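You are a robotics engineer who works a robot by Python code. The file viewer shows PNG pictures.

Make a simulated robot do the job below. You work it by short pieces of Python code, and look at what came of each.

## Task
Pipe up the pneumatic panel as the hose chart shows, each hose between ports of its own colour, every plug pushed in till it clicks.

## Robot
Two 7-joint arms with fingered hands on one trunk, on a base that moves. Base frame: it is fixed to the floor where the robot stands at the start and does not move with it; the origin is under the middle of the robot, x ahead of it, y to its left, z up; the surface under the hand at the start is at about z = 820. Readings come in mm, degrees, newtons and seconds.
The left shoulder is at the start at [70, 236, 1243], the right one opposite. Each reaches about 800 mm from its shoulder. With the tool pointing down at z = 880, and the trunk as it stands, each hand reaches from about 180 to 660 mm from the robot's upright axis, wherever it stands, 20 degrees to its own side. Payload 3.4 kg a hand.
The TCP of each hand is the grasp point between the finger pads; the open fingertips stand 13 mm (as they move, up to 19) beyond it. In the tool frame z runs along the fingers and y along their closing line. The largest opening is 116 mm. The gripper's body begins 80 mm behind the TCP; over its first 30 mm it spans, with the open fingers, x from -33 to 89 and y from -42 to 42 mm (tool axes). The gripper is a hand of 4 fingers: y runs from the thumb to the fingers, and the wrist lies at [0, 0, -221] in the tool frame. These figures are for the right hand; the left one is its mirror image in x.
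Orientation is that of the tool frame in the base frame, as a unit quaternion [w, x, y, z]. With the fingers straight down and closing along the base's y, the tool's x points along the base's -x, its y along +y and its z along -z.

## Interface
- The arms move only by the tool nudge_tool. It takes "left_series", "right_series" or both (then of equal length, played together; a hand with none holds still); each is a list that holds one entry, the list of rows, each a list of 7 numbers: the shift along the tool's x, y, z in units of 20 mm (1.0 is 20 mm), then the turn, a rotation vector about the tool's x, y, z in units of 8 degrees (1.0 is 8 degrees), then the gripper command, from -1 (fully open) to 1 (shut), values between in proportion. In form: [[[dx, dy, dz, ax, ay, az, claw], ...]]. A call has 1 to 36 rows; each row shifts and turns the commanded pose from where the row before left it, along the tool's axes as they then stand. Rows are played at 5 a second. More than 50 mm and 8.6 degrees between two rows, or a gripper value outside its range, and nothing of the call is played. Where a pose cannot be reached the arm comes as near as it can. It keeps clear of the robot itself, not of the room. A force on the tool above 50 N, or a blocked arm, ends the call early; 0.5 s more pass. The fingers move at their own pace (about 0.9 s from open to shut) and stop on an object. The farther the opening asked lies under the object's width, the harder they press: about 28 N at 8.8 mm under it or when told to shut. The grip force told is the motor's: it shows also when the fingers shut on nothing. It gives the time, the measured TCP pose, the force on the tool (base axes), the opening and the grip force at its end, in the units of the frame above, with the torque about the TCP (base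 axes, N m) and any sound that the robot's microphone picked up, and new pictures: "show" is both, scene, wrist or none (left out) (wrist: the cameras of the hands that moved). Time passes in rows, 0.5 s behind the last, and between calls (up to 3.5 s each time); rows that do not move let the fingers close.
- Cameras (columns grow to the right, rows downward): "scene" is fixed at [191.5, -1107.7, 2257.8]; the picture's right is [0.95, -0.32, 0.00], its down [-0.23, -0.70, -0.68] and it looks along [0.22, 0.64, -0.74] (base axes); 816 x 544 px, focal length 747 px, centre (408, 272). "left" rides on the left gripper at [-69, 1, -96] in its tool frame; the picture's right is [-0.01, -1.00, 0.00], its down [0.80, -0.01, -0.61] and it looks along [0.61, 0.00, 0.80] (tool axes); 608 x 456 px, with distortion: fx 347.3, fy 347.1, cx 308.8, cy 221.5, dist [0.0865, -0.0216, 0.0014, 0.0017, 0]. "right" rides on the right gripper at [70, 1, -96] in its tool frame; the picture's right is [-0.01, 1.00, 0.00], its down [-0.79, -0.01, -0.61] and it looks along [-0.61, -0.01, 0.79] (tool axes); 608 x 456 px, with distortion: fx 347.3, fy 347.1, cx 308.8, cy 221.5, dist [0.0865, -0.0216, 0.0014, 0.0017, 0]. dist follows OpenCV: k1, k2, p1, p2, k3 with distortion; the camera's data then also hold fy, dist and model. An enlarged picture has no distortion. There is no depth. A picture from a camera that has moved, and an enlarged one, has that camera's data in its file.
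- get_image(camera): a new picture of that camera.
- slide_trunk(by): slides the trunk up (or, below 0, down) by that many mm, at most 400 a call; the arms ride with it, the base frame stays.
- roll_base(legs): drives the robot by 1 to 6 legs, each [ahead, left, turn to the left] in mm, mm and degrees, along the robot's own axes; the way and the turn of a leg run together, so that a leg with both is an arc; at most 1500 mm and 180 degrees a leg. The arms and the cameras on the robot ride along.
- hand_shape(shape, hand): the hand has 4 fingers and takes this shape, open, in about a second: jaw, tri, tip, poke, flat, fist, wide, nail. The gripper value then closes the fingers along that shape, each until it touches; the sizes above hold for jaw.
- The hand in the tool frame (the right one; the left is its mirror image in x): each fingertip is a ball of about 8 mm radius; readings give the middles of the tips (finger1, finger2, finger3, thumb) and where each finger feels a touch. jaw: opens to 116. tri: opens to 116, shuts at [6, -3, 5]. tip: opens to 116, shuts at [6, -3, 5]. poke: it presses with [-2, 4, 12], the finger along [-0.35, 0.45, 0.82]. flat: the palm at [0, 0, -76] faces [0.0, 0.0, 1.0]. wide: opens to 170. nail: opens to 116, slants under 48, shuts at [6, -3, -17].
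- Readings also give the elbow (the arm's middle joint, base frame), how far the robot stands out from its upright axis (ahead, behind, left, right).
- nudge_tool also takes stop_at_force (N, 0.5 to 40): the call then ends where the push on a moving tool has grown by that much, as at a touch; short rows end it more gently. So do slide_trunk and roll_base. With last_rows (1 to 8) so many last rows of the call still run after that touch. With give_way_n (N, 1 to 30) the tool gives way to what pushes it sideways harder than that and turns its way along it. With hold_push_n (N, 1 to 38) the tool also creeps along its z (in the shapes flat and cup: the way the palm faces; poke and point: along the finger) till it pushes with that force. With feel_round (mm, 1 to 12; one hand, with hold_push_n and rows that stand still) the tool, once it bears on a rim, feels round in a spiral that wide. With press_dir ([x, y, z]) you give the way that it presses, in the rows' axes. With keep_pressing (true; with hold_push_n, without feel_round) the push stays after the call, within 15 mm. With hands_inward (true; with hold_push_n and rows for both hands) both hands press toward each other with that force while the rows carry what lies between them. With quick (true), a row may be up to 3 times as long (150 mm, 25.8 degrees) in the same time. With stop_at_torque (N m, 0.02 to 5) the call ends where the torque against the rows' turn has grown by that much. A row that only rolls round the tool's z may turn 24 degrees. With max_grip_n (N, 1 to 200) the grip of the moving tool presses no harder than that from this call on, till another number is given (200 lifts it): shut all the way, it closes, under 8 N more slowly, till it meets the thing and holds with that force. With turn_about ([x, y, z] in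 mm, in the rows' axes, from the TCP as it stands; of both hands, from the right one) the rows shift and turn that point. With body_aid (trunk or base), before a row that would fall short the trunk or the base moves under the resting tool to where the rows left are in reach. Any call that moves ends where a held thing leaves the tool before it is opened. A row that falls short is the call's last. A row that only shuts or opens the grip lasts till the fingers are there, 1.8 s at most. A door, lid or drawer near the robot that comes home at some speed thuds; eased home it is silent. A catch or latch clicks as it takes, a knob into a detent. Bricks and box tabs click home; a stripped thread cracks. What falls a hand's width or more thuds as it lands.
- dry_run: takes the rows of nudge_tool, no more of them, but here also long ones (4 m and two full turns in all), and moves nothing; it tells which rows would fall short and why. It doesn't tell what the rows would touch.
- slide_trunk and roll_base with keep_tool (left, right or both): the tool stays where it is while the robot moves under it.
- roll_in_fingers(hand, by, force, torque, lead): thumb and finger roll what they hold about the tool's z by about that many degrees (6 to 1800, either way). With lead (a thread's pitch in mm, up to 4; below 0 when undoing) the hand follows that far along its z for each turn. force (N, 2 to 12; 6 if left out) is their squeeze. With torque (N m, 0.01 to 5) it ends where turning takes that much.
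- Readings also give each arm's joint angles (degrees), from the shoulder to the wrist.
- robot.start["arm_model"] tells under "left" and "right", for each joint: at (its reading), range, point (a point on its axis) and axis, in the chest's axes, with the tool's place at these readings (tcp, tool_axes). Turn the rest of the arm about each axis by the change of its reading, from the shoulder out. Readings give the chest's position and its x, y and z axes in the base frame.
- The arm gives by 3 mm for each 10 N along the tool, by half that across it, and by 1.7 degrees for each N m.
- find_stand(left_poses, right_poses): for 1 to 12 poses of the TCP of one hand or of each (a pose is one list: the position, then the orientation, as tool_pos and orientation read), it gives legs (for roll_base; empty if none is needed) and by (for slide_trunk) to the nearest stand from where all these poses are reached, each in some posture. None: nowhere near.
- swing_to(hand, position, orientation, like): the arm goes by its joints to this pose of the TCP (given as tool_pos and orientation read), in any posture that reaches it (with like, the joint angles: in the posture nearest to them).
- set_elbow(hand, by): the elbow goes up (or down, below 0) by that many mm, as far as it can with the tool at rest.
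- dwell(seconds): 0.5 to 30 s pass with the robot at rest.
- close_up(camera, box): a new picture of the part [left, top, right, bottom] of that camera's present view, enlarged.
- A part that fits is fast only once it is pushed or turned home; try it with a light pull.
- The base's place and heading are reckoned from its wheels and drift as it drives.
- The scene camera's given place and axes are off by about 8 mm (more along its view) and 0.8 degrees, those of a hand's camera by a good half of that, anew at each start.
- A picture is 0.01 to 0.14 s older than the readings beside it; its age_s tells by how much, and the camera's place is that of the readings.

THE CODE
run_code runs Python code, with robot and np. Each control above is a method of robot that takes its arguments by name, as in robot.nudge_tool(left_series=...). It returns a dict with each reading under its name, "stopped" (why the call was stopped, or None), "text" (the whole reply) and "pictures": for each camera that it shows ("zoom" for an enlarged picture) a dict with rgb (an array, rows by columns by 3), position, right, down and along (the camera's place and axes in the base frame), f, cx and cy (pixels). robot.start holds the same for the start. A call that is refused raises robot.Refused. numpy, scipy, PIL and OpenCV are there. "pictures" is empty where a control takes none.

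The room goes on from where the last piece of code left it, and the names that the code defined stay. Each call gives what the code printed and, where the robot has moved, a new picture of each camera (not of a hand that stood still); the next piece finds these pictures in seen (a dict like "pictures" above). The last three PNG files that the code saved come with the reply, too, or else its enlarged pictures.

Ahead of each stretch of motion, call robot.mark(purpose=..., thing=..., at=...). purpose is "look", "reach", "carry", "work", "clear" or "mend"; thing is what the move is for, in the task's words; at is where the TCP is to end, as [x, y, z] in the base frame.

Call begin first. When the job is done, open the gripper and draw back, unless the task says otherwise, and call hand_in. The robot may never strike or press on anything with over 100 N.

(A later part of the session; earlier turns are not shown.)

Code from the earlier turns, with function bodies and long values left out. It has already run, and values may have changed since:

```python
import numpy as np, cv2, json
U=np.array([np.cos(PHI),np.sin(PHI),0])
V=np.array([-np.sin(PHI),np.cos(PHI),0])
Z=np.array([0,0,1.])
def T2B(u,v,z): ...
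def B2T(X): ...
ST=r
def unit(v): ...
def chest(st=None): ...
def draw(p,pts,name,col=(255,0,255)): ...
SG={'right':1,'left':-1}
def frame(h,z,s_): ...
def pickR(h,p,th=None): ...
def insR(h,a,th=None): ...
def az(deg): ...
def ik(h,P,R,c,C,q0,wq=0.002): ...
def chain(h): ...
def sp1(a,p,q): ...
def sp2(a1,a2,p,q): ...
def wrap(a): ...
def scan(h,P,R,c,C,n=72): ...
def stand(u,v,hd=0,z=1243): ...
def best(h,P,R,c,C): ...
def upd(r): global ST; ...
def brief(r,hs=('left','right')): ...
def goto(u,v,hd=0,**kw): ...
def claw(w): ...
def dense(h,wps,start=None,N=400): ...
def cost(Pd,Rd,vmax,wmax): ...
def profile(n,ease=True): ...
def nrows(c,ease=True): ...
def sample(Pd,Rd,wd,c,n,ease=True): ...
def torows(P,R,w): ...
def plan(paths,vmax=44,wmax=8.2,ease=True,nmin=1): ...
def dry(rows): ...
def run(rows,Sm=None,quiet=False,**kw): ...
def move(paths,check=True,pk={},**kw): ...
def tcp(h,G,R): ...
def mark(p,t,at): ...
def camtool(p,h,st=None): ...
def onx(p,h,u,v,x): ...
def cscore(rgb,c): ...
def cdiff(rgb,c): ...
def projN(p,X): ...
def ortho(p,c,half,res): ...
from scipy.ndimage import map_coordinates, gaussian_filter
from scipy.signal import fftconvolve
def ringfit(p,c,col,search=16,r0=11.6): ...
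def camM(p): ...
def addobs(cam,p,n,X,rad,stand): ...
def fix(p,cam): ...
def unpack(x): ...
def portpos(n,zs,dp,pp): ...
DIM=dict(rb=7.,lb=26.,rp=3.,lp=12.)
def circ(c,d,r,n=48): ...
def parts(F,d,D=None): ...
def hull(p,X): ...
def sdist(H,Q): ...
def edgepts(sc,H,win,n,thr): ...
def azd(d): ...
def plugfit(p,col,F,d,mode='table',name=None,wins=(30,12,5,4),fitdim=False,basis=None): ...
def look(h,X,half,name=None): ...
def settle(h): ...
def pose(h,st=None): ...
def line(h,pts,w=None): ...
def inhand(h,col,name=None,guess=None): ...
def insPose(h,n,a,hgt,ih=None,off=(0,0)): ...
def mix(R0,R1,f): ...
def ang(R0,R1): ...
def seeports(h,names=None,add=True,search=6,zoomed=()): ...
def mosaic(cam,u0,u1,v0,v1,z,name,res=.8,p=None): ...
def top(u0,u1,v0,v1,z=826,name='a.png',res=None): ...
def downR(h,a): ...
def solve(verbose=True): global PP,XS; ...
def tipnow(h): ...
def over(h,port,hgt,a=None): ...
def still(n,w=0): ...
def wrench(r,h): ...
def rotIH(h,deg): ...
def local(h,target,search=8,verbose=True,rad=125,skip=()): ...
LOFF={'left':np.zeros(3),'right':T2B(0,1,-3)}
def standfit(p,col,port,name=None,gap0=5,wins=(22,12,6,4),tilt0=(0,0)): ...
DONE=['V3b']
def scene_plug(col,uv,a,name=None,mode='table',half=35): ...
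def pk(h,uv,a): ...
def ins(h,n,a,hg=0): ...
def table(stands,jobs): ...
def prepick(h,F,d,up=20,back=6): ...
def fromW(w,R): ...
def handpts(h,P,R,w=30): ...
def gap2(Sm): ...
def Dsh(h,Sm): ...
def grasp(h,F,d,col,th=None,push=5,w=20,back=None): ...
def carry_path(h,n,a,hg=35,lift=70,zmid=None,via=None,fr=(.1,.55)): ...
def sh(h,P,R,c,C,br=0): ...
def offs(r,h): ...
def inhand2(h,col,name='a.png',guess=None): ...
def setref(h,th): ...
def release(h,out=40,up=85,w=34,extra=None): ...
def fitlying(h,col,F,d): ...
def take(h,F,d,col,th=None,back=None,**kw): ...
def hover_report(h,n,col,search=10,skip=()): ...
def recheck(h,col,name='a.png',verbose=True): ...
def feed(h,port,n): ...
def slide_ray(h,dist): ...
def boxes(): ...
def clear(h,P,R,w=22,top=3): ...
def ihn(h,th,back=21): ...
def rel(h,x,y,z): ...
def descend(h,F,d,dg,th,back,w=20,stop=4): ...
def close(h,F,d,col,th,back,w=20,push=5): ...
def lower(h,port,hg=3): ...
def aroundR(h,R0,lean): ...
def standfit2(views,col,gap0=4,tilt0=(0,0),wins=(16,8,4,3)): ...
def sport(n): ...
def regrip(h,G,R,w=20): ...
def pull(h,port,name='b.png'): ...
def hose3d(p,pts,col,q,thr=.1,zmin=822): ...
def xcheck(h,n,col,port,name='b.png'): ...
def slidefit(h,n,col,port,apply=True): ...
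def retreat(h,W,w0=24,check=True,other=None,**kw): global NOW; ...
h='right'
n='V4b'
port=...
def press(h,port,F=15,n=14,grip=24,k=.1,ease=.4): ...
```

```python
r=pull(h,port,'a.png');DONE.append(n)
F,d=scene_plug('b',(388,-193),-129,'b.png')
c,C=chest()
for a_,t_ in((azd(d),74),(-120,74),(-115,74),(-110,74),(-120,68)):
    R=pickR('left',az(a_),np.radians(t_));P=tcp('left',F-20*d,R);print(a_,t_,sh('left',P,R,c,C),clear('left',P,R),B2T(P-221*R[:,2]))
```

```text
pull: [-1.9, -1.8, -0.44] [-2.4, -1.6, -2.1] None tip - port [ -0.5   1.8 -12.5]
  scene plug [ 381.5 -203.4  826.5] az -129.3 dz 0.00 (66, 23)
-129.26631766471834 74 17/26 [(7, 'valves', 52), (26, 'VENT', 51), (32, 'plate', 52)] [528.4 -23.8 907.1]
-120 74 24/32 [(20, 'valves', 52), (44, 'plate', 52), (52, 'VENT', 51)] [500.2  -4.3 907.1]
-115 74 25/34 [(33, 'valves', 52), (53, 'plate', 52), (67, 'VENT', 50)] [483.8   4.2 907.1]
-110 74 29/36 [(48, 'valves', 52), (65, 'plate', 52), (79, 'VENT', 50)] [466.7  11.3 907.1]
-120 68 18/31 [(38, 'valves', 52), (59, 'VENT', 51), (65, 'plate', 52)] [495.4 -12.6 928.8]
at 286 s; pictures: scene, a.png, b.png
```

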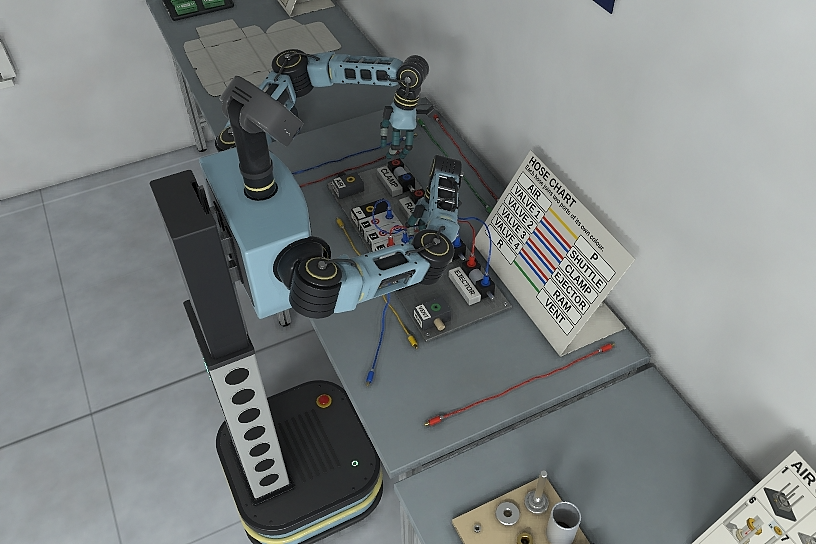

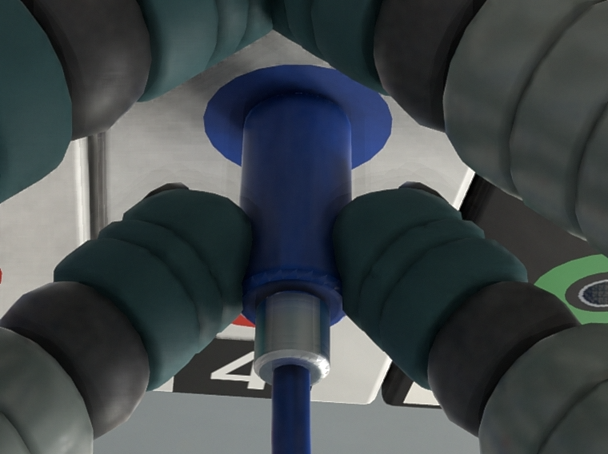

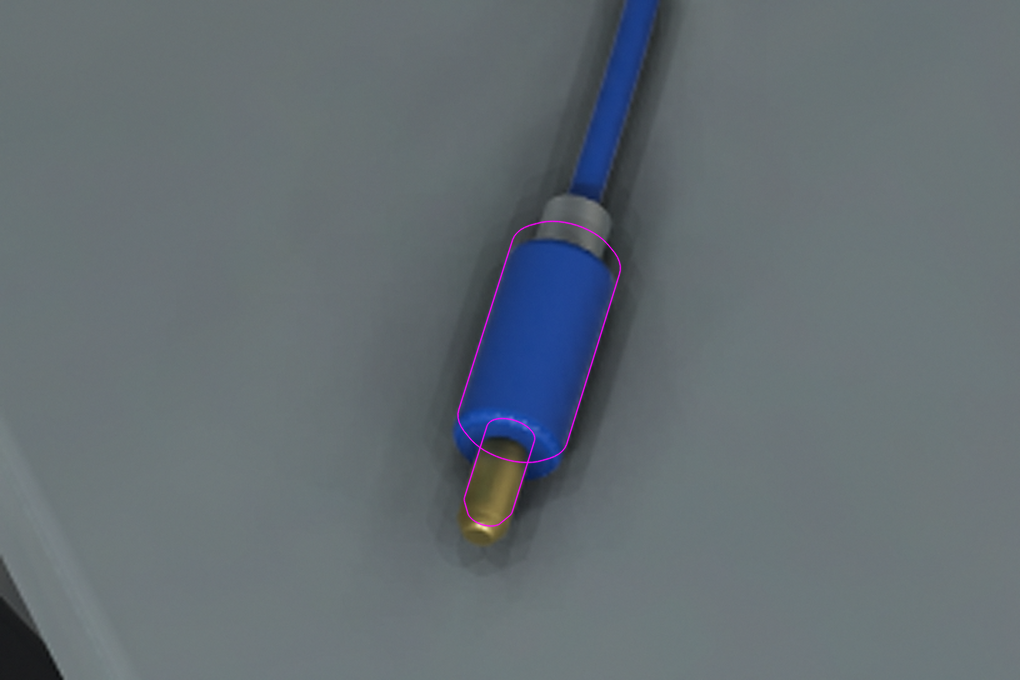

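```python
P,R=pose(h);Re=insR(h,az(70),np.radians(85));Pe=T2B(600,-370,1060)
F=F+2.5*d;dg=az(-117);th=np.radians(74)
Rp=pickR('left',dg,th);Pp=tcp('left',F-20*d-6*dg+23*Z,Rp)
rows,Sm=retreat(h,[(T2B(690,65,1030),mix(R,Re,.1),32),(T2B(660,-100,1065),mix(R,Re,.45),30),(Pe,Re,28)])
ok=dry(rows)
if ok:
    mark('clear','blue hose plug at VALVE 4',Pe);r=run(rows,Sm)
h='left'
F,d=scene_plug('b',B2T(F-13*d)[:2],azd(d),'b.png');Pp=tcp('left',F-20*d-6*dg+23*Z,Rp)
R1=pickR(h,az(-70),np.radians(12));R2=pickR(h,az(-105),np.radians(40));R3=pickR(h,az(-116),np.radians(64))
W=[(T2B(590,130,1050),R1,30),(T2B(470,-60,985),R2,28),(T2B(410,-160,905),R3,27),(Pp,Rp,26)]
rows,Sm=plan({h:W});NOW={k:pose(k) for k in SG}
print(Dsh(h,Sm),[clear(h,p_,r_,30,1)[0][:2] for p_,r_ in zip(*Sm[h][:2])],min(gap2(Sm)));print([B2T(p_).round(0).tolist() for p_ in Sm[h][0][::2]]);dry(rows)
q=look('scene',T2B(660,60,930),190,'a.png')
```

```text
right D 358 553 clear [(66, 'plugSHb'), (102, 'chart')]
gap 78
17 rows; every row is in reach
t 291.7 stopped: None
  right T [ 600.6 -369.8 1064.1] F [-0.2, 1.0, 0.4] M [-0.01, 0.01, -0.02] w 29.8 g 0.0 q [105.2, 87.1, -87.4, 114.3, 95.0, -109.7, 47.7]
  * right joints allow a turn about the tool's z of : [120.0, -220.0]
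  err right [1.  0.1 4. ] 0.4
  scene plug [ 345.4 -133.   826.5] az -129.3 dz 0.00 (0, 0)
[453, 445, 428, 411, 393, 374, 356, 339, 323, 309, 298, 288, 282, 280, 285, 296, 317, 344, 371, 373, 366, 363] [(130, 'plugV1b'), (130, 'plugV1b'), (129, 'plugV1b'), (130, 'plugV1b'), (132, 'plugV1b'), (130, 'plugV1b'), (129, 'plugV1b'), (130, 'plugV1b'), (131, 'plugV3r'), (128, 'plugV3r'), (122, 'plugV3r'), (120, 'plugV3r'), (130, 'plugV4b'), (123, 'valves'), (119, 'valves'), (109, 'VENT'), (96, 'VENT'), (80, 'VENT'), (76, 'VENT'), (75, 'valves'), (68, 'valves'), (67, 'valves')] 215
[[684.0, 287.0, 1042.0], [674.0, 269.0, 1046.0], [655.0, 237.0, 1048.0], [631.0, 197.0, 1050.0], [603.0, 152.0, 1050.0], [570.0, 99.0, 1046.0], [527.0, 31.0, 1025.0], [484.0, -37.0, 996.0], [449.0, -104.0, 960.0], [416.0, -159.0, 912.0], [370.0, -126.0, 875.0]]
21 rows; every row is in reach
at 292 s; pictures: scene, right, b.png, a.png
```

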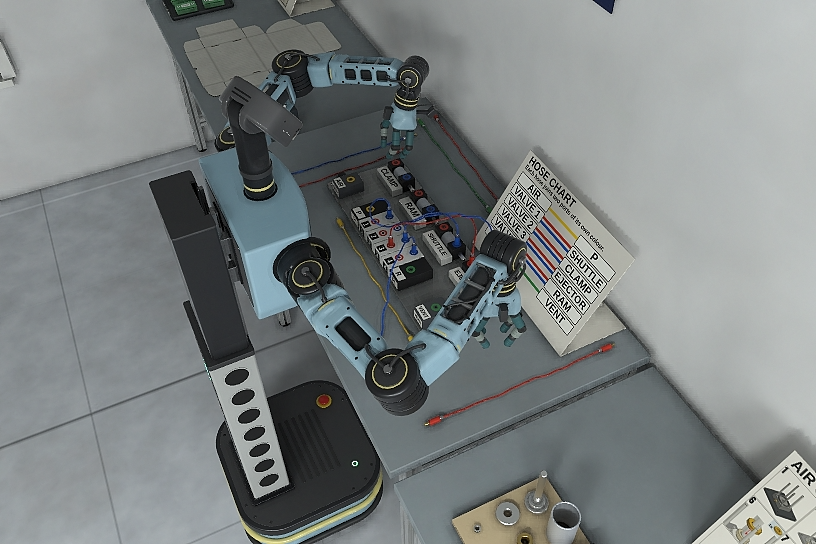

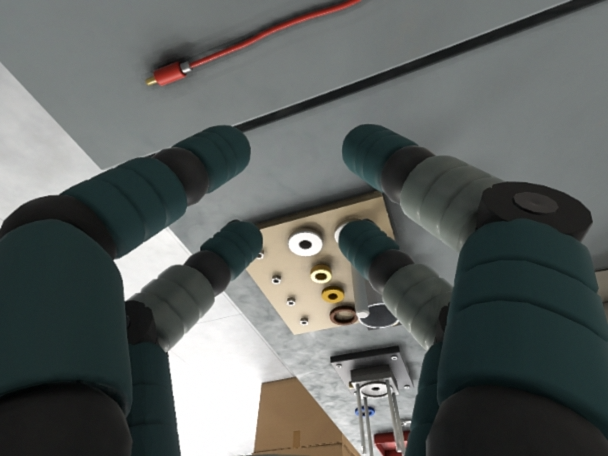

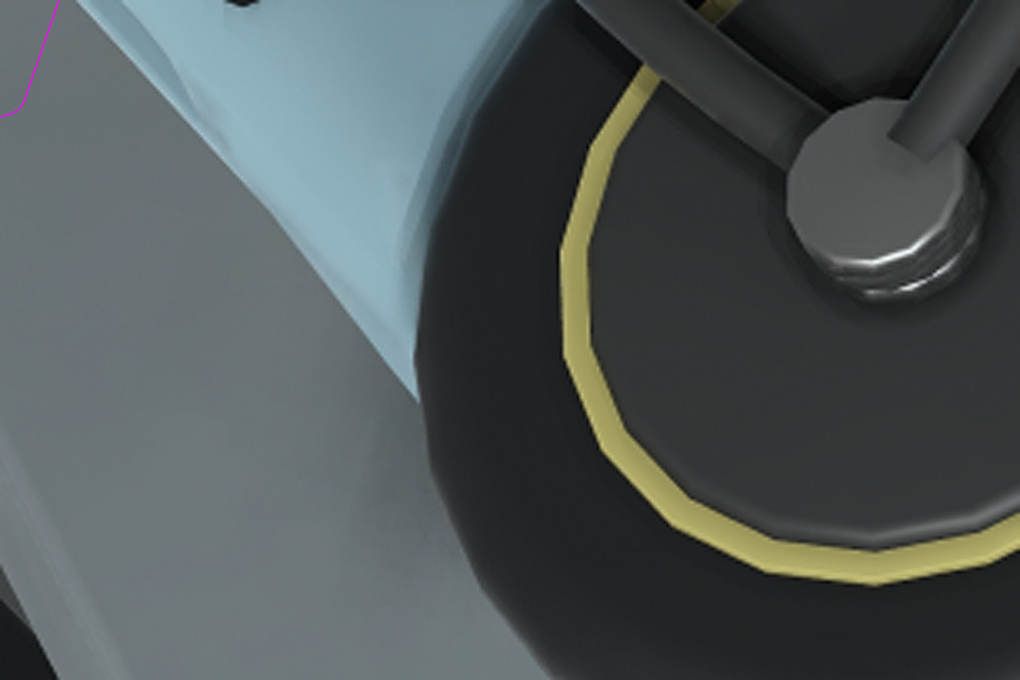

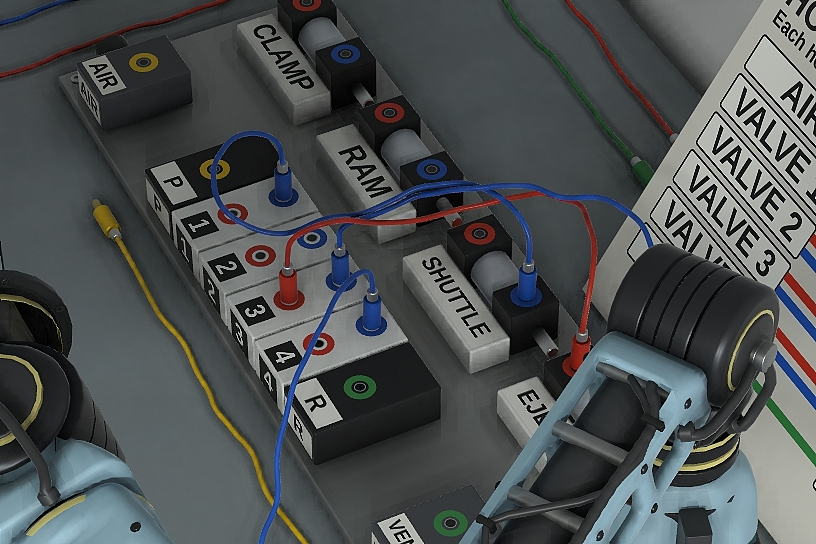

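```python
F=T2B(380,-205.3,826.5);d=az(-129.3);Pp=tcp('left',F-20*d-6*dg+23*Z,Rp)
W=[(T2B(590,130,1050),R1,30),(T2B(470,-60,985),R2,28),(T2B(412,-155,910),R3,27),(Pp,Rp,26)]
rows,Sm=plan({h:W})
print(min(Dsh(h,Sm)),sorted([clear(h,p_,r_,30,1)[0][:2] for p_,r_ in zip(*Sm[h][:2])])[:2],min(gap2(Sm)))
if dry(rows):
    mark('reach','blue hose plug (other end)',Pp);r=run(rows,Sm);F,d=fitlying(h,'b',F,d)
    q=look('scene',T2B(520,0,880),150,'b.png')
```

```text
281 [(40, 'valves'), (57, 'valves')] 225
20 rows; every row is in reach
t 296.4 stopped: None
  left T [ 398.  -189.   870.1] F [-0.2, 0.0, 0.1] M [0.02, 0.01, -0.04] w 26.2 g 0.0 q [40.6, 11.4, -92.5, 98.0, -75.3, 29.5, -159.7]
  * left joints allow a turn about the tool's z of : [10.0, -360.0]
  err left [ 1.2 -7.7 -1.9] 0.3
  table [ 383.9 -208.3  826.5] -129.2 (99, 33)
  free5 [ 383.2 -209.7  824.5] -129.5 pitch 2.0 (102, 34)
  free  [ 383.2 -209.6  824.4] -129.3 (99, 30)
at 296 s; pictures: scene, left, a.png, b.png
```

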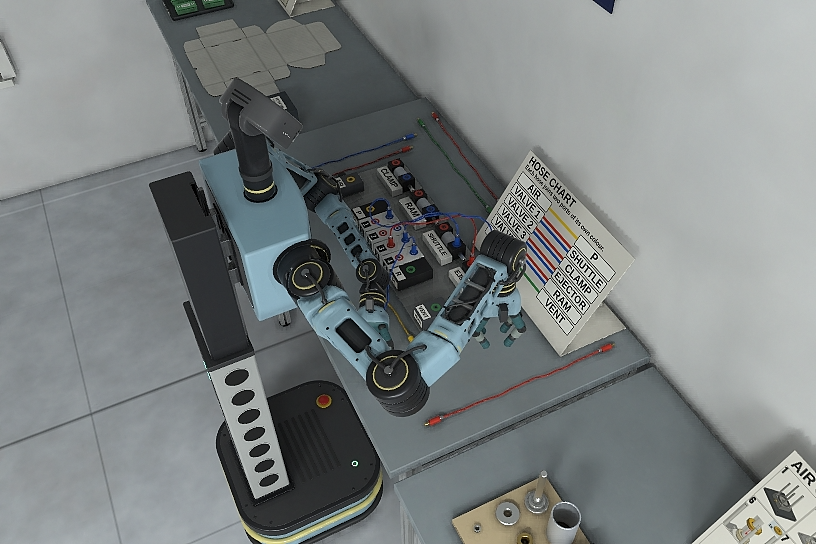

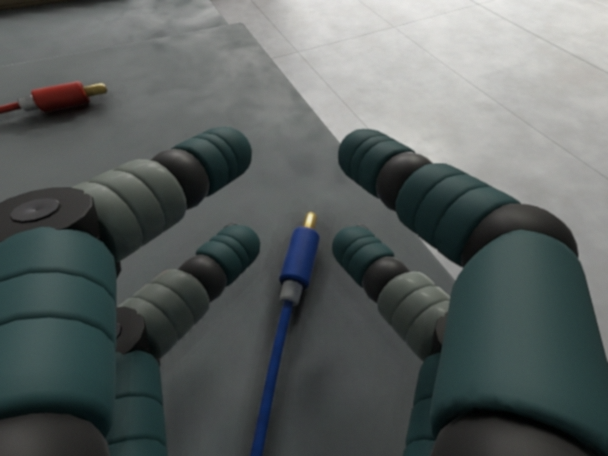

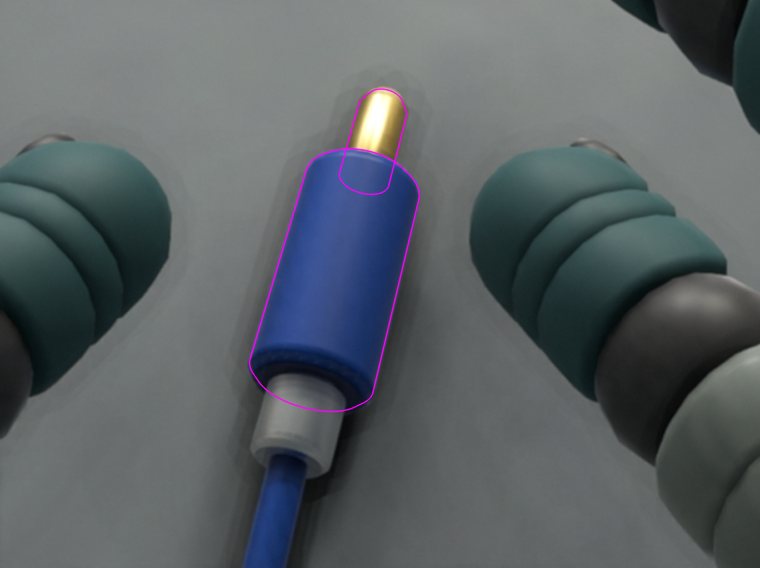

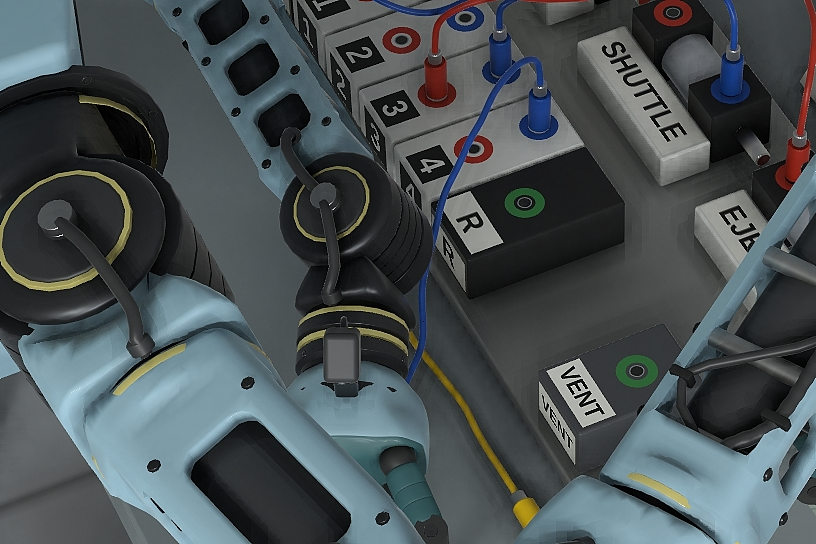

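```python
print(B2T(np.array(ST['left_elbow'])))
r=descend(h,F,d,dg,th,20);print(r['left_joint angles'],B2T(np.array(ST['left_elbow'])))
q=look(h,F-13*d,30);F2,d2,n_=plugfit(q,'b',F,d,'free',None,wins=(15,8,4));print('moved',B2T(F2-F),azd(d2))
if np.linalg.norm((F2-F)[:2])<3.5: r=close(h,F,d,'b',th,20)
```

```text
[469.7 301.3 974.3]
  pinch err [2.4 2.3 0.4] [-0.6, 0.1, 0.6] [0.01, -0.04, 0.0] None None
[37.5, 10.6, -91.5, 94.1, -73.6, 31.0, -165.0] [458.6 301.  964.6]
moved [-0.5  0.3 -1.1] -129.5240661572975
t 300.3 stopped: None
  left T [ 395.  -191.4  845.9] F [-1.2, 0.5, 4.9] M [0.0, 0.07, -0.05] w 0.0 g 11.4 q [37.0, 10.0, -91.6, 93.3, -73.6, 31.0, -165.5]
  * left_mean force : [-0.5, 0.63, 4.38]
  * left_touch : [None, [18.4, 5.2, 3.5], [19.9, -10.2, 7.8], None]
  * right_mean force : [-0.16, 0.03, -0.04]
  * left joints allow a turn about the tool's z of : [10.0, -360.0]
  touch offset -0.1 -> axis offset -0.4 (toward camera +), z 5.7, sep 11.8
  pinch [ 395.4 -193.3  824.8] behind by lying fit 19.9, above axis -0.3 [[-19.2, 7.0, 4.0], [19.3, 10.1, 3.7], [18.3, -13.6, 5.1], [-18.9, -3.9, 3.7]]
in hand F [15.  -2.9 24.2] theta 73.1 yaw -3.2 pinch behind 19.7 off-axis [-1.7  1.8 -0.4] (61, 21)
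  ref [14.6 -2.8 23.7] theta 73.6 offset -1.1 behind 19.3
at 300 s; pictures: scene, left, a.png
```

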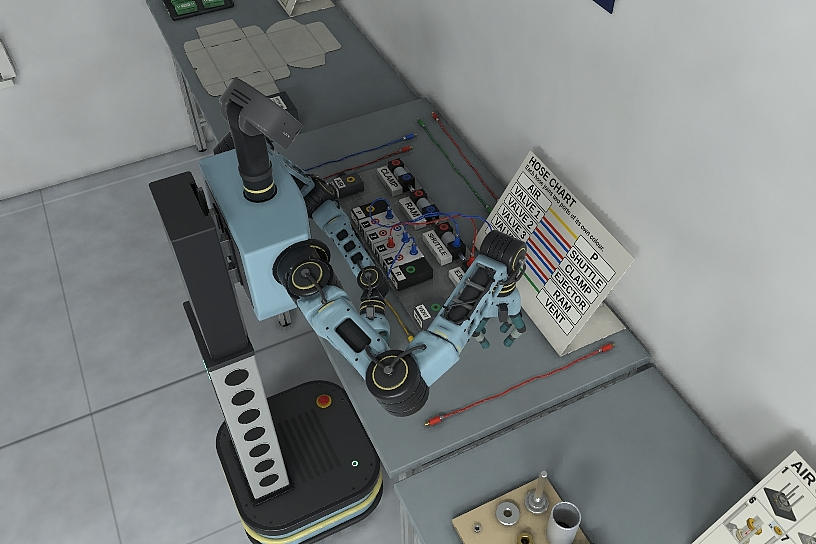

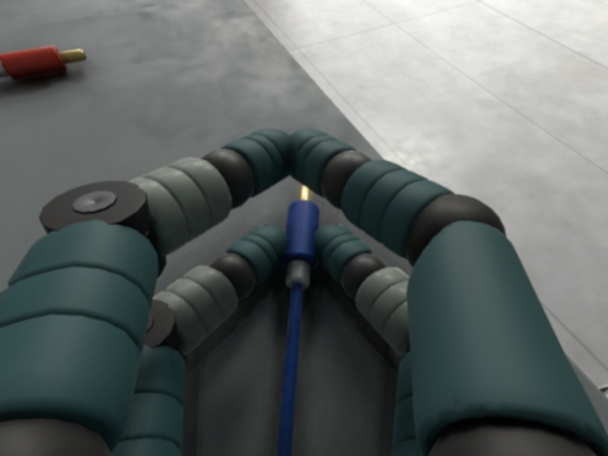

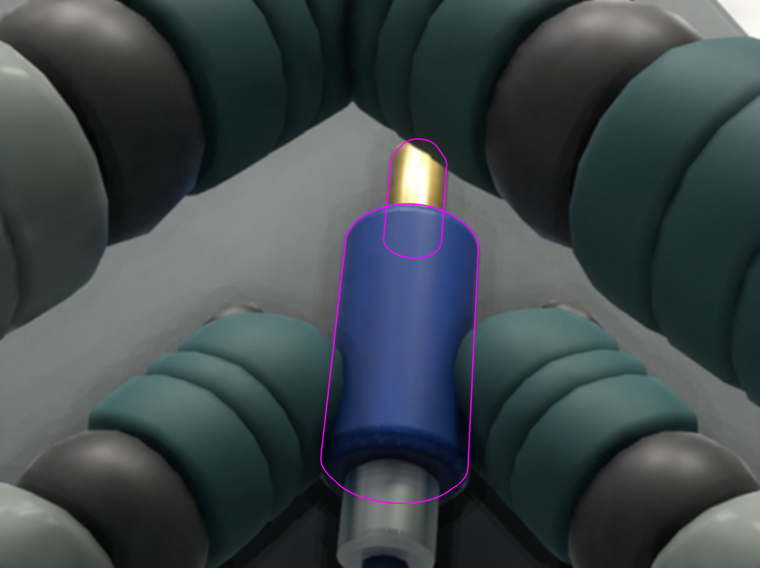

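```python
n='RAMb';LOFF[h]=T2B(3,0,-2)
P0,R0=pose(h);Pi,Ri=insPose(h,n,8,40);Pi=Pi+LOFF[h]
R1=pickR(h,az(-114),np.radians(62));R2=pickR(h,az(-95),np.radians(36));R3=pickR(h,az(-50),np.radians(4))
W=[(P0+T2B(12,14,60),mix(R0,R1,.7)),(T2B(500,-90,985),R2),(T2B(660,40,1065),R3),(Pi+T2B(-8,-25,95),mix(R3,Ri,.85)),(Pi,Ri)]
rows,Sm=plan({h:W},vmax=40,wmax=7.5);NOW={k:pose(k) for k in SG}
print(Dsh(h,Sm),[clear(h,p_,r_,14,1)[0][:2] for p_,r_ in zip(*Sm[h][:2])],min(gap2(Sm)));print([B2T(p_).round(0).tolist() for p_ in Sm[h][0][::2]])
if dry(rows) and min(gap2(Sm))>60:
    mark('carry','blue hose plug to RAM',Pi);r=run(rows,Sm);offs(r,h)
    port=hover_report(h,n,'b');q=look('scene',T2B(690,140,930),170,'b.png')
```

```text
[442, 422, 388, 361, 341, 328, 322, 322, 327, 337, 351, 368, 387, 407, 426, 442, 457, 474, 491, 508, 524, 538, 547, 551, 554, 556] [(26, 'valves'), (44, 'valves'), (85, 'VENT'), (88, 'VENT'), (90, 'VENT'), (96, 'VENT'), (98, 'VENT'), (101, 'VENT'), (113, 'VENT'), (131, 'VENT'), (141, 'valves'), (142, 'plugV4b'), (141, 'plugV4b'), (143, 'plugV4b'), (145, 'plugV4b'), (147, 'plugV4b'), (146, 'plugV4b'), (146, 'plugSHb'), (142, 'plugSHb'), (142, 'chart'), (146, 'plugSHb'), (137, 'wall'), (127, 'wall'), (97, 'RAM'), (69, 'RAM'), (55, 'RAM')] 191
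[[395.0, -194.0, 844.0], [406.0, -181.0, 902.0], [437.0, -149.0, 944.0], [480.0, -108.0, 973.0], [522.0, -72.0, 999.0], [566.0, -38.0, 1028.0], [610.0, -4.0, 1052.0], [651.0, 31.0, 1064.0], [689.0, 72.0, 1064.0], [727.0, 118.0, 1057.0], [757.0, 161.0, 1046.0], [774.0, 195.0, 1020.0], [779.0, 210.0, 954.0]]
25 rows; every row is in reach
t 305.9 stopped: None
  left T [775.3 215.4 937.9] F [-0.1, 1.0, 0.1] M [-0.04, 0.0, -0.02] w 0.0 g 12.1 q [88.6, 18.3, -94.7, 47.8, -79.9, 100.6, -52.3]
  * left_touch : [None, [19.3, 4.8, 3.8], [18.8, -7.1, 5.3], None]
  * left joints allow a turn about the tool's z of : [120.0, -230.0]
  err left [-4.6  4.1 -2.5] 0.8
  touch offset -0.1 -> axis offset -0.1 (toward camera +), z 4.5, sep 11.5
  recheck: pitch -0.4 lateral 0.2 yaw 1.8 axial 0.1 62 26
  local shift [-2.  -4.5  1.1] rot [-0.1 -0.   0.2] [('RAMr', 72, 0.3, 11.5), ('RAMb', 35, 0.2, 11.55), ('SHr', 72, 0.2, 11.62)]
  port - tip [ -0.3  -9.4 -34.6] dir [  -0.8    2.9 -100. ]
at 306 s; pictures: scene, left, a.png, b.png
```

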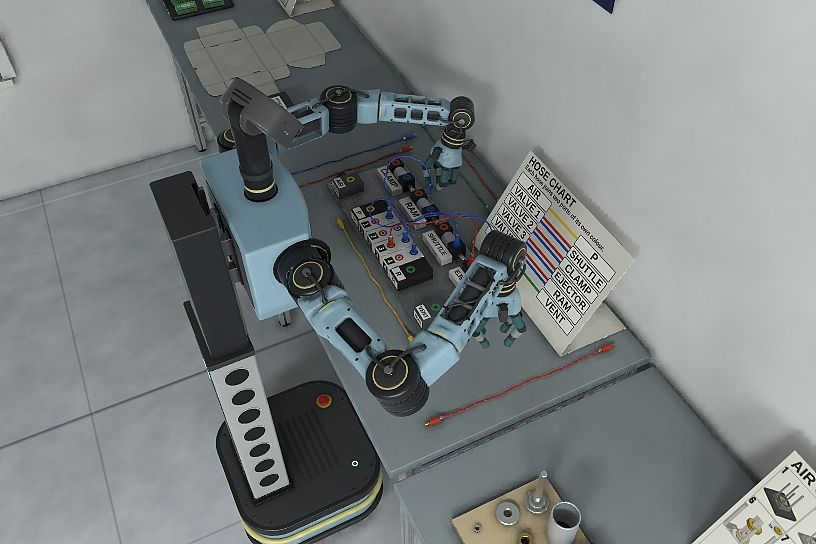

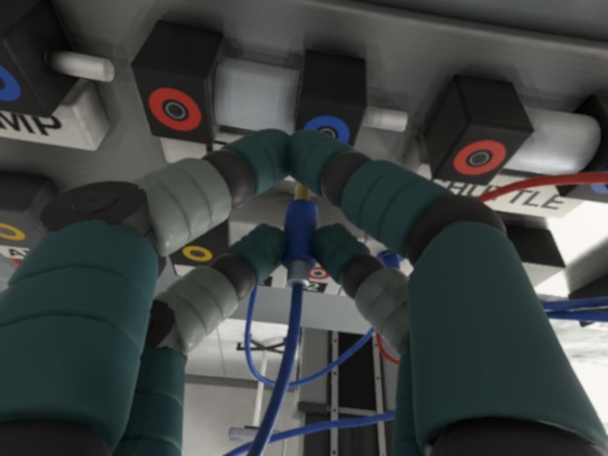

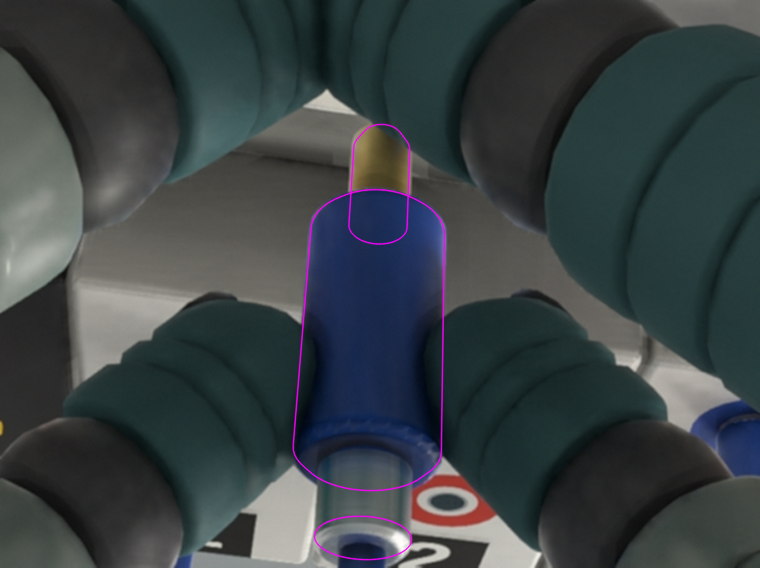

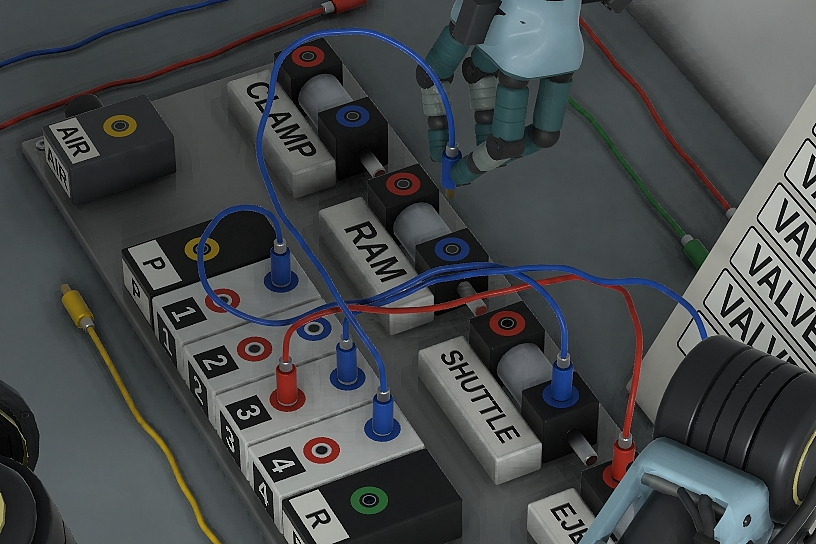

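```python
slide_ray(h,-2.5)
r=lower(h,port,5);slidefit(h,n,'b',port,apply=False);offs(r,h)
```

```text
err left [-0.1  1.   1.4] 0.3
  port - tip [-0.  -1.1 -6.3] [0.4, -0.2, -0.1]
  slide -1.2 (range -2.5..0.0)
  touch offset 0.2 -> axis offset 0.6 (toward camera +), z 4.5, sep 11.5
at 307 s; pictures: scene, left, b.png, a.png
```

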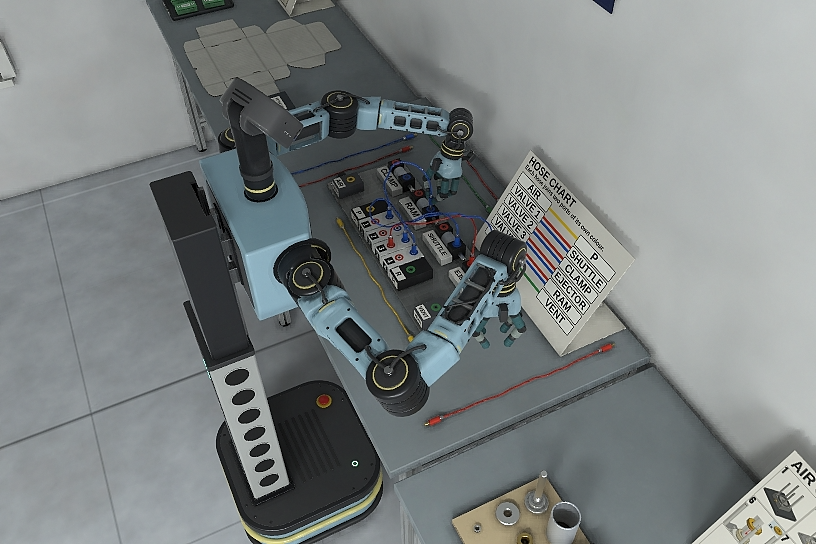

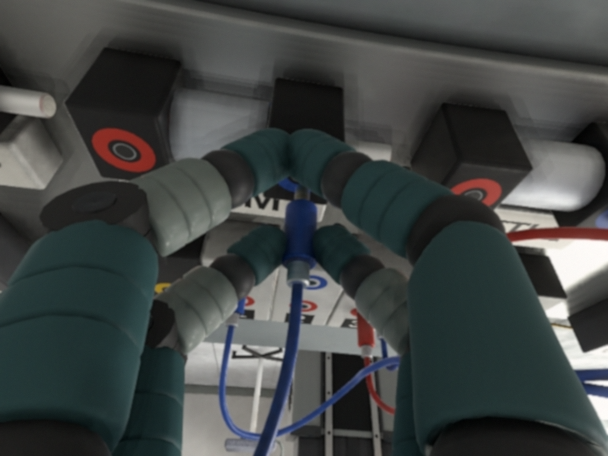

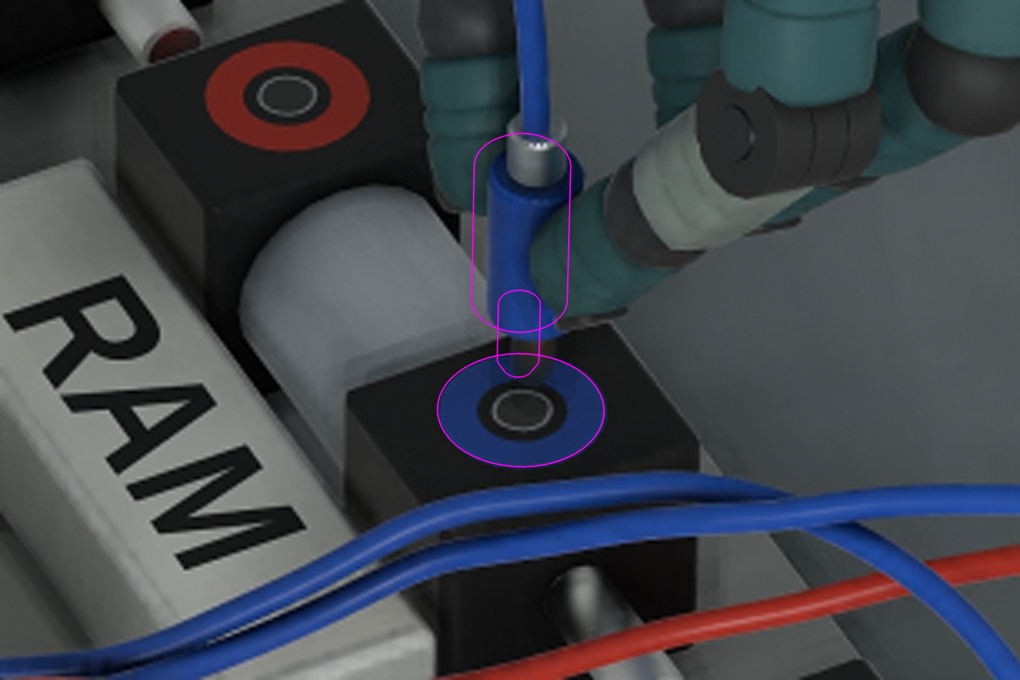

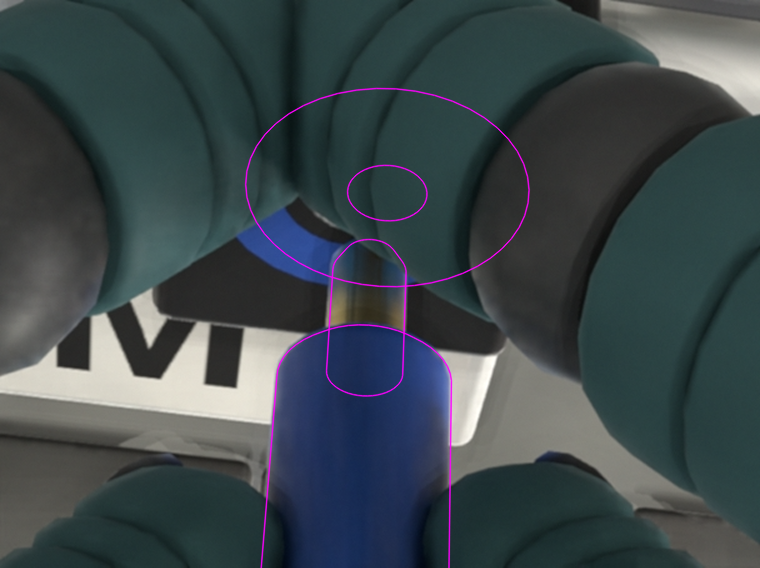

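```python
def refine(h,col,port,rng=4.):
    q=look(h,port+6*Z,22);res=.1;N=int(20/res)
    gx=(np.arange(-N,N+1))*res;GU,GV=np.meshgrid(gx,gx,indexing='ij')
    X=port+GU[...,None]*U+GV[...,None]*V;x,y=projN(q,X.reshape(-1,3));x=x.reshape(GU.shape);y=y.reshape(GU.shape)
    tip,d_=tipnow(h);B,Pn=parts(tip-DIM['lp']*d_,d_);m=np.zeros(q['rgb'].shape[:2],np.uint8)
    for H in(hull(q,B),hull(q,Pn)):cv2.fillConvexPoly(m,np.round(H).astype(np.int32),255)
    m=cv2.dilate(m,np.ones((9,9),np.uint8))
    a=cv2.GaussianBlur(q['rgb'],None,1.).astype(float);r_,g_,b_=a[...,0],a[...,1],a[...,2];s_=r_+g_+b_+30
    teal=((g_-r_)/s_>.035)&(abs(g_-b_)/s_<.035)
    teal=cv2.dilate(teal.astype(np.uint8),np.ones((7,7),np.uint8))>0
    cs=cscore(a,col);pk_=max(np.percentile(cs[(m==0)],99.7),.06)
    val=np.clip(2*cs/pk_*1.0,0,2)-1;val[teal|(m>0)]=0
    O=map_coordinates(val,[y,x],order=1,cval=0)
    k=np.arange(-130,131)*res;rr=np.hypot(*np.meshgrid(k,k));K=((rr<11.5)&(rr>6.2)).astype(float)
    S=fftconvolve(O,K,'same');S[np.hypot(GU,GV)>rng]=-1e9;i,j=np.unravel_index(S.argmax(),S.shape)
    g=S>=S.max()-.03*abs(S.max());print('  ring shift u %.1f v %.1f, area %.0f mm2, spread u %.1f v %.1f'%(gx[i],gx[j],S.max()*res**2,np.ptp(GU[g]),np.ptp(GV[g])))
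    return port+gx[i]*U+gx[j]*V
port2=refine(h,'b',port);slidefit(h,n,'b',port2,apply=False)
```

```text
ring shift u 0.0 v 3.6, area 36 mm2, spread u 0.7 v 0.7
  slide -0.5 (range -1.0..0.0)
at 307 s; pictures: b.png, a.png
```

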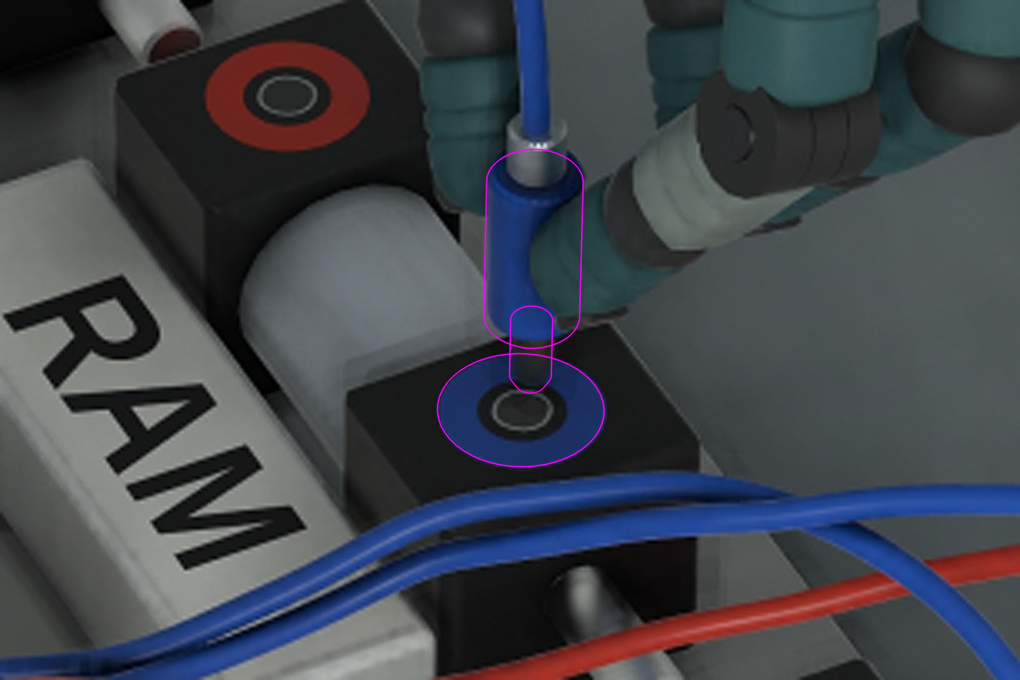

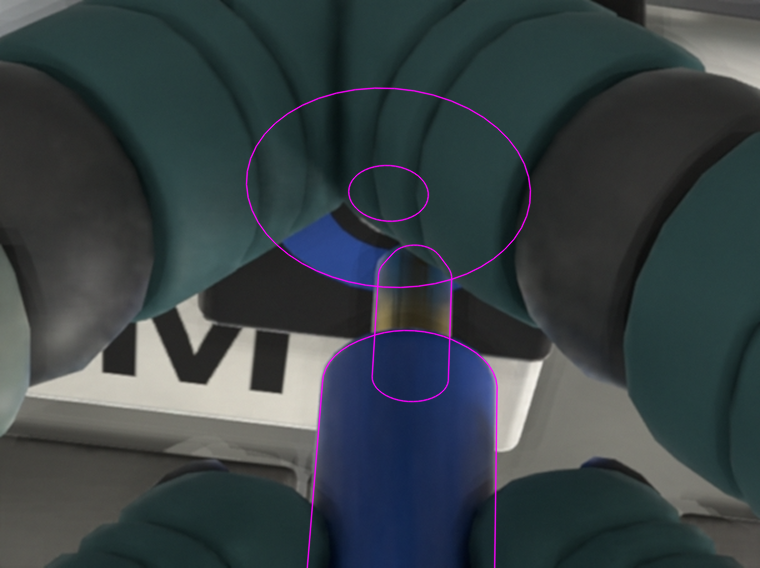

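```python
port=port+T2B(-.2,3.1,0);slide_ray(h,-1.)
r,dep=feed(h,port,n)
```

```text
t 309.0 stopped: None
  left T [773.5 208.5 893.4] F [0.2, -0.7, 5.1] M [-0.03, 0.08, 0.01] w 0.7 g 20.1 q [84.1, 18.0, -95.0, 47.6, -80.8, 95.3, -52.8]
  * left_touch : [None, [18.8, 4.5, 4.1], [18.6, -8.4, 4.0], None]
  * left joints allow a turn about the tool's z of : [110.0, -230.0]
  touch offset 0.3 -> axis offset 0.7 (toward camera +), z 4.0, sep 11.1
  tip - port [ 1.  -0.3 -7.5]
at 309 s; pictures: scene, left, a.png
```

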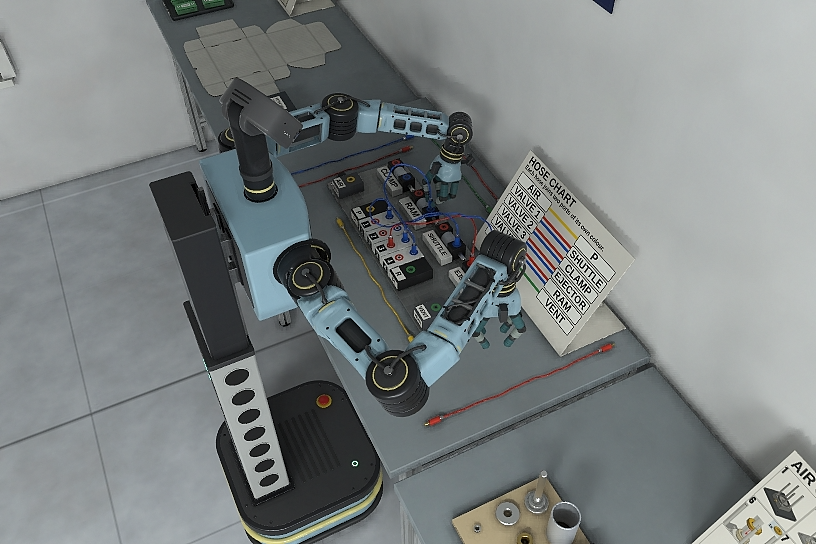

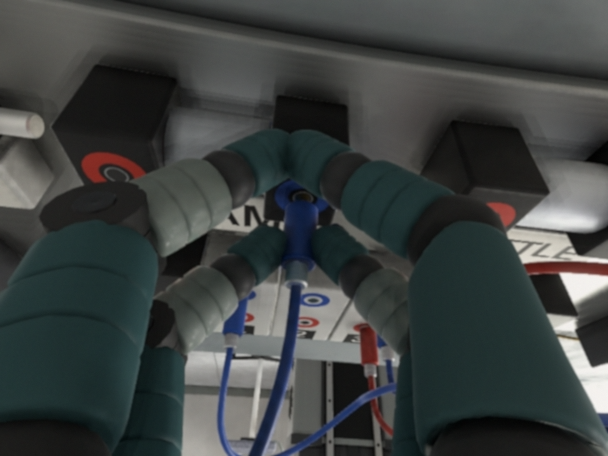

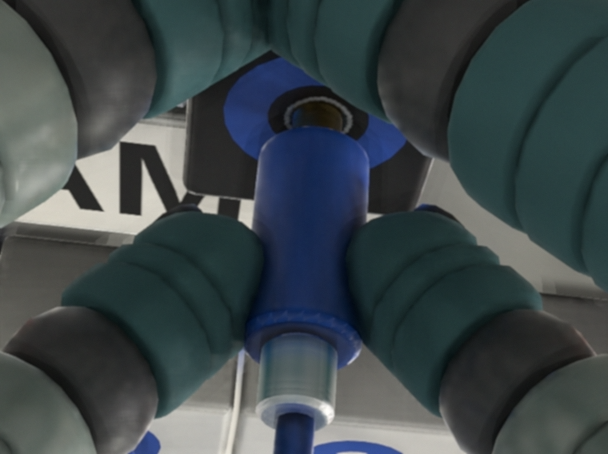

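```python
r=press(h,port,F=17,grip=26)
if r.get('heard') and r[h+'_ft_force'][2]>13: r=pull(h,port)
```

```text
t 312.1 stopped: None
  left T [773.6 207.7 886.8] F [1.0, -0.5, 17.4] M [-0.1, 0.32, 0.04] w 0.9 g 26.1 q [83.2, 17.0, -95.1, 45.6, -80.9, 94.8, -54.0]
  * left_mean force : [0.43, -0.59, 12.02]
  * left_touch : [None, [18.7, 5.0, 4.1], [19.0, -7.4, 5.7], None]
  * right_mean force : [-0.13, -0.01, 0.02]
  * left joints allow a turn about the tool's z of : [110.0, -230.0]
  * heard : snap
  touch offset 0.1 -> axis offset 0.3 (toward camera +), z 4.9, sep 10.8
  tip - port [ -0.   -0.8 -13.2]
  pull: [-1.39, -1.08, -2.11] [-0.9, -0.8, -5.9] None tip - port [  3.   -1.3 -10.2]
at 314 s; pictures: scene, left, a.png, b.png
```

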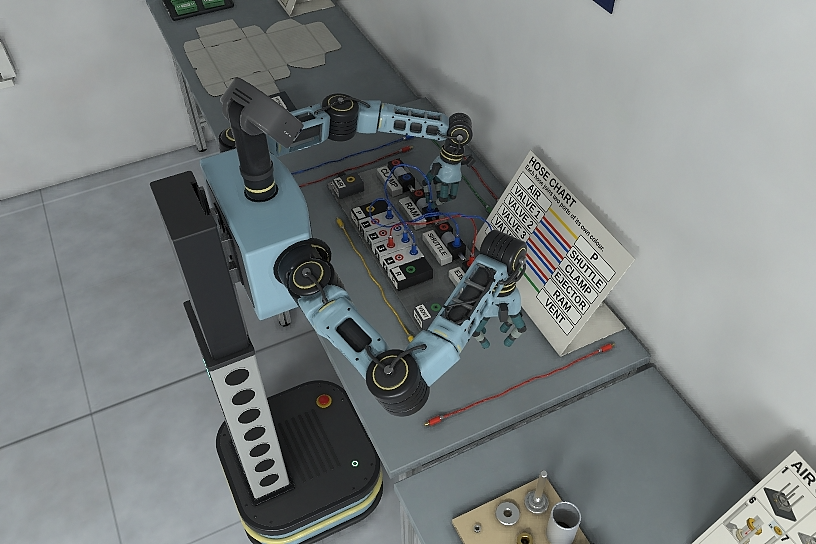

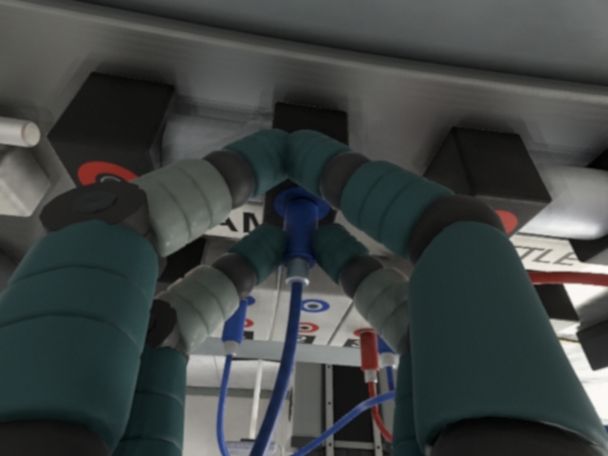

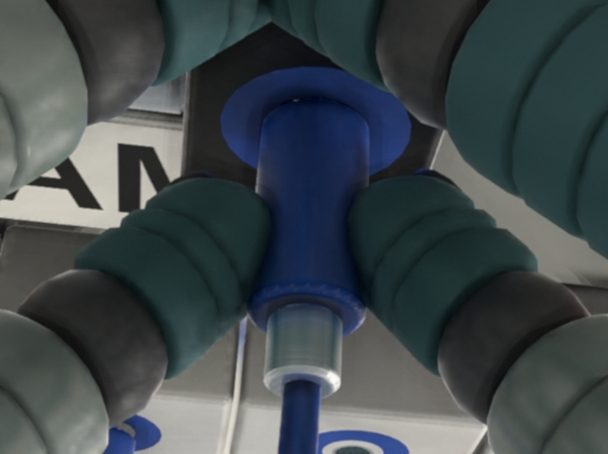

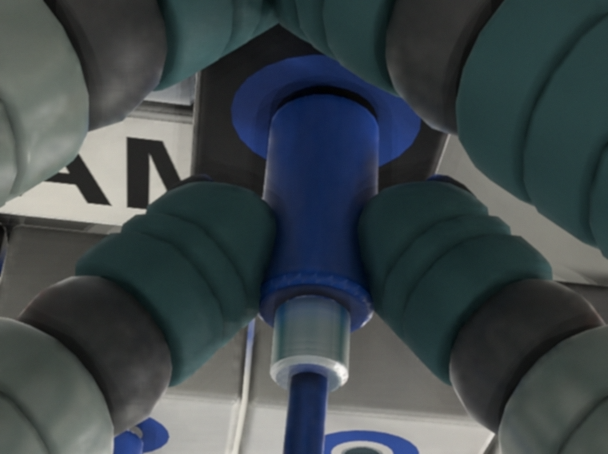

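```python
DONE.append(n)
F4,d4=scene_plug('r',(932,-373),2,'b.png')
q=top(760,1030,-470,-250,826,'a.png')
Fn,dn_=scene_plug('r',(460,-362),180,'c.png')
jobs={'R far20':pk('right',B2T(F4-20*d4)[:2],20),'R V4r165':ins('right','V4r',165),'R V4r180':ins('right','V4r',180),'L 2nd':pk('left',(460,-240),-104),'L RAMr10':ins('left','RAMr',10),'L RAMr-30':ins('left','RAMr',-30)}
table([(222,40,0,1183),(260,0,0,1183),(260,-60,0,1183),(300,0,0,1183),(260,0,-15,1183),(240,-40,-10,1183),(280,20,-10,1183)],jobs)
```

```text
scene plug [ 936.3 -371.5  826.5] az -0.8 dz 0.00 (102, 36)
  scene plug [ 453.8 -364.   826.5] az 179.0 dz 0.00 (93, 42)
                         R far20  R V4r165  R V4r180     L 2nd  L RAMr10 L RAMr-30
(222, 40, 0, 1183)         36/38     25/26     15/29     22/25     26/26     25/25
(260, 0, 0, 1183)          55/55     18/18     18/22     28/34     26/26     25/25
(260, -60, 0, 1183)        68/57    x(445)     10/12     28/37     26/26     24/24
(300, 0, 0, 1183)          59/57     16/16     20/20     35/35     29/29     27/27
(260, 0, -15, 1183)        36/38    x(435)       3/9     36/36     24/24     24/24
(240, -40, -10, 1183)      46/44    x(465)    x(447)     35/35     26/26     25/25
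(280, 20, -10, 1183)       41/51     13/13     13/17     39/39     27/27     27/27
at 314 s; pictures: b.png, a.png, c.png
```

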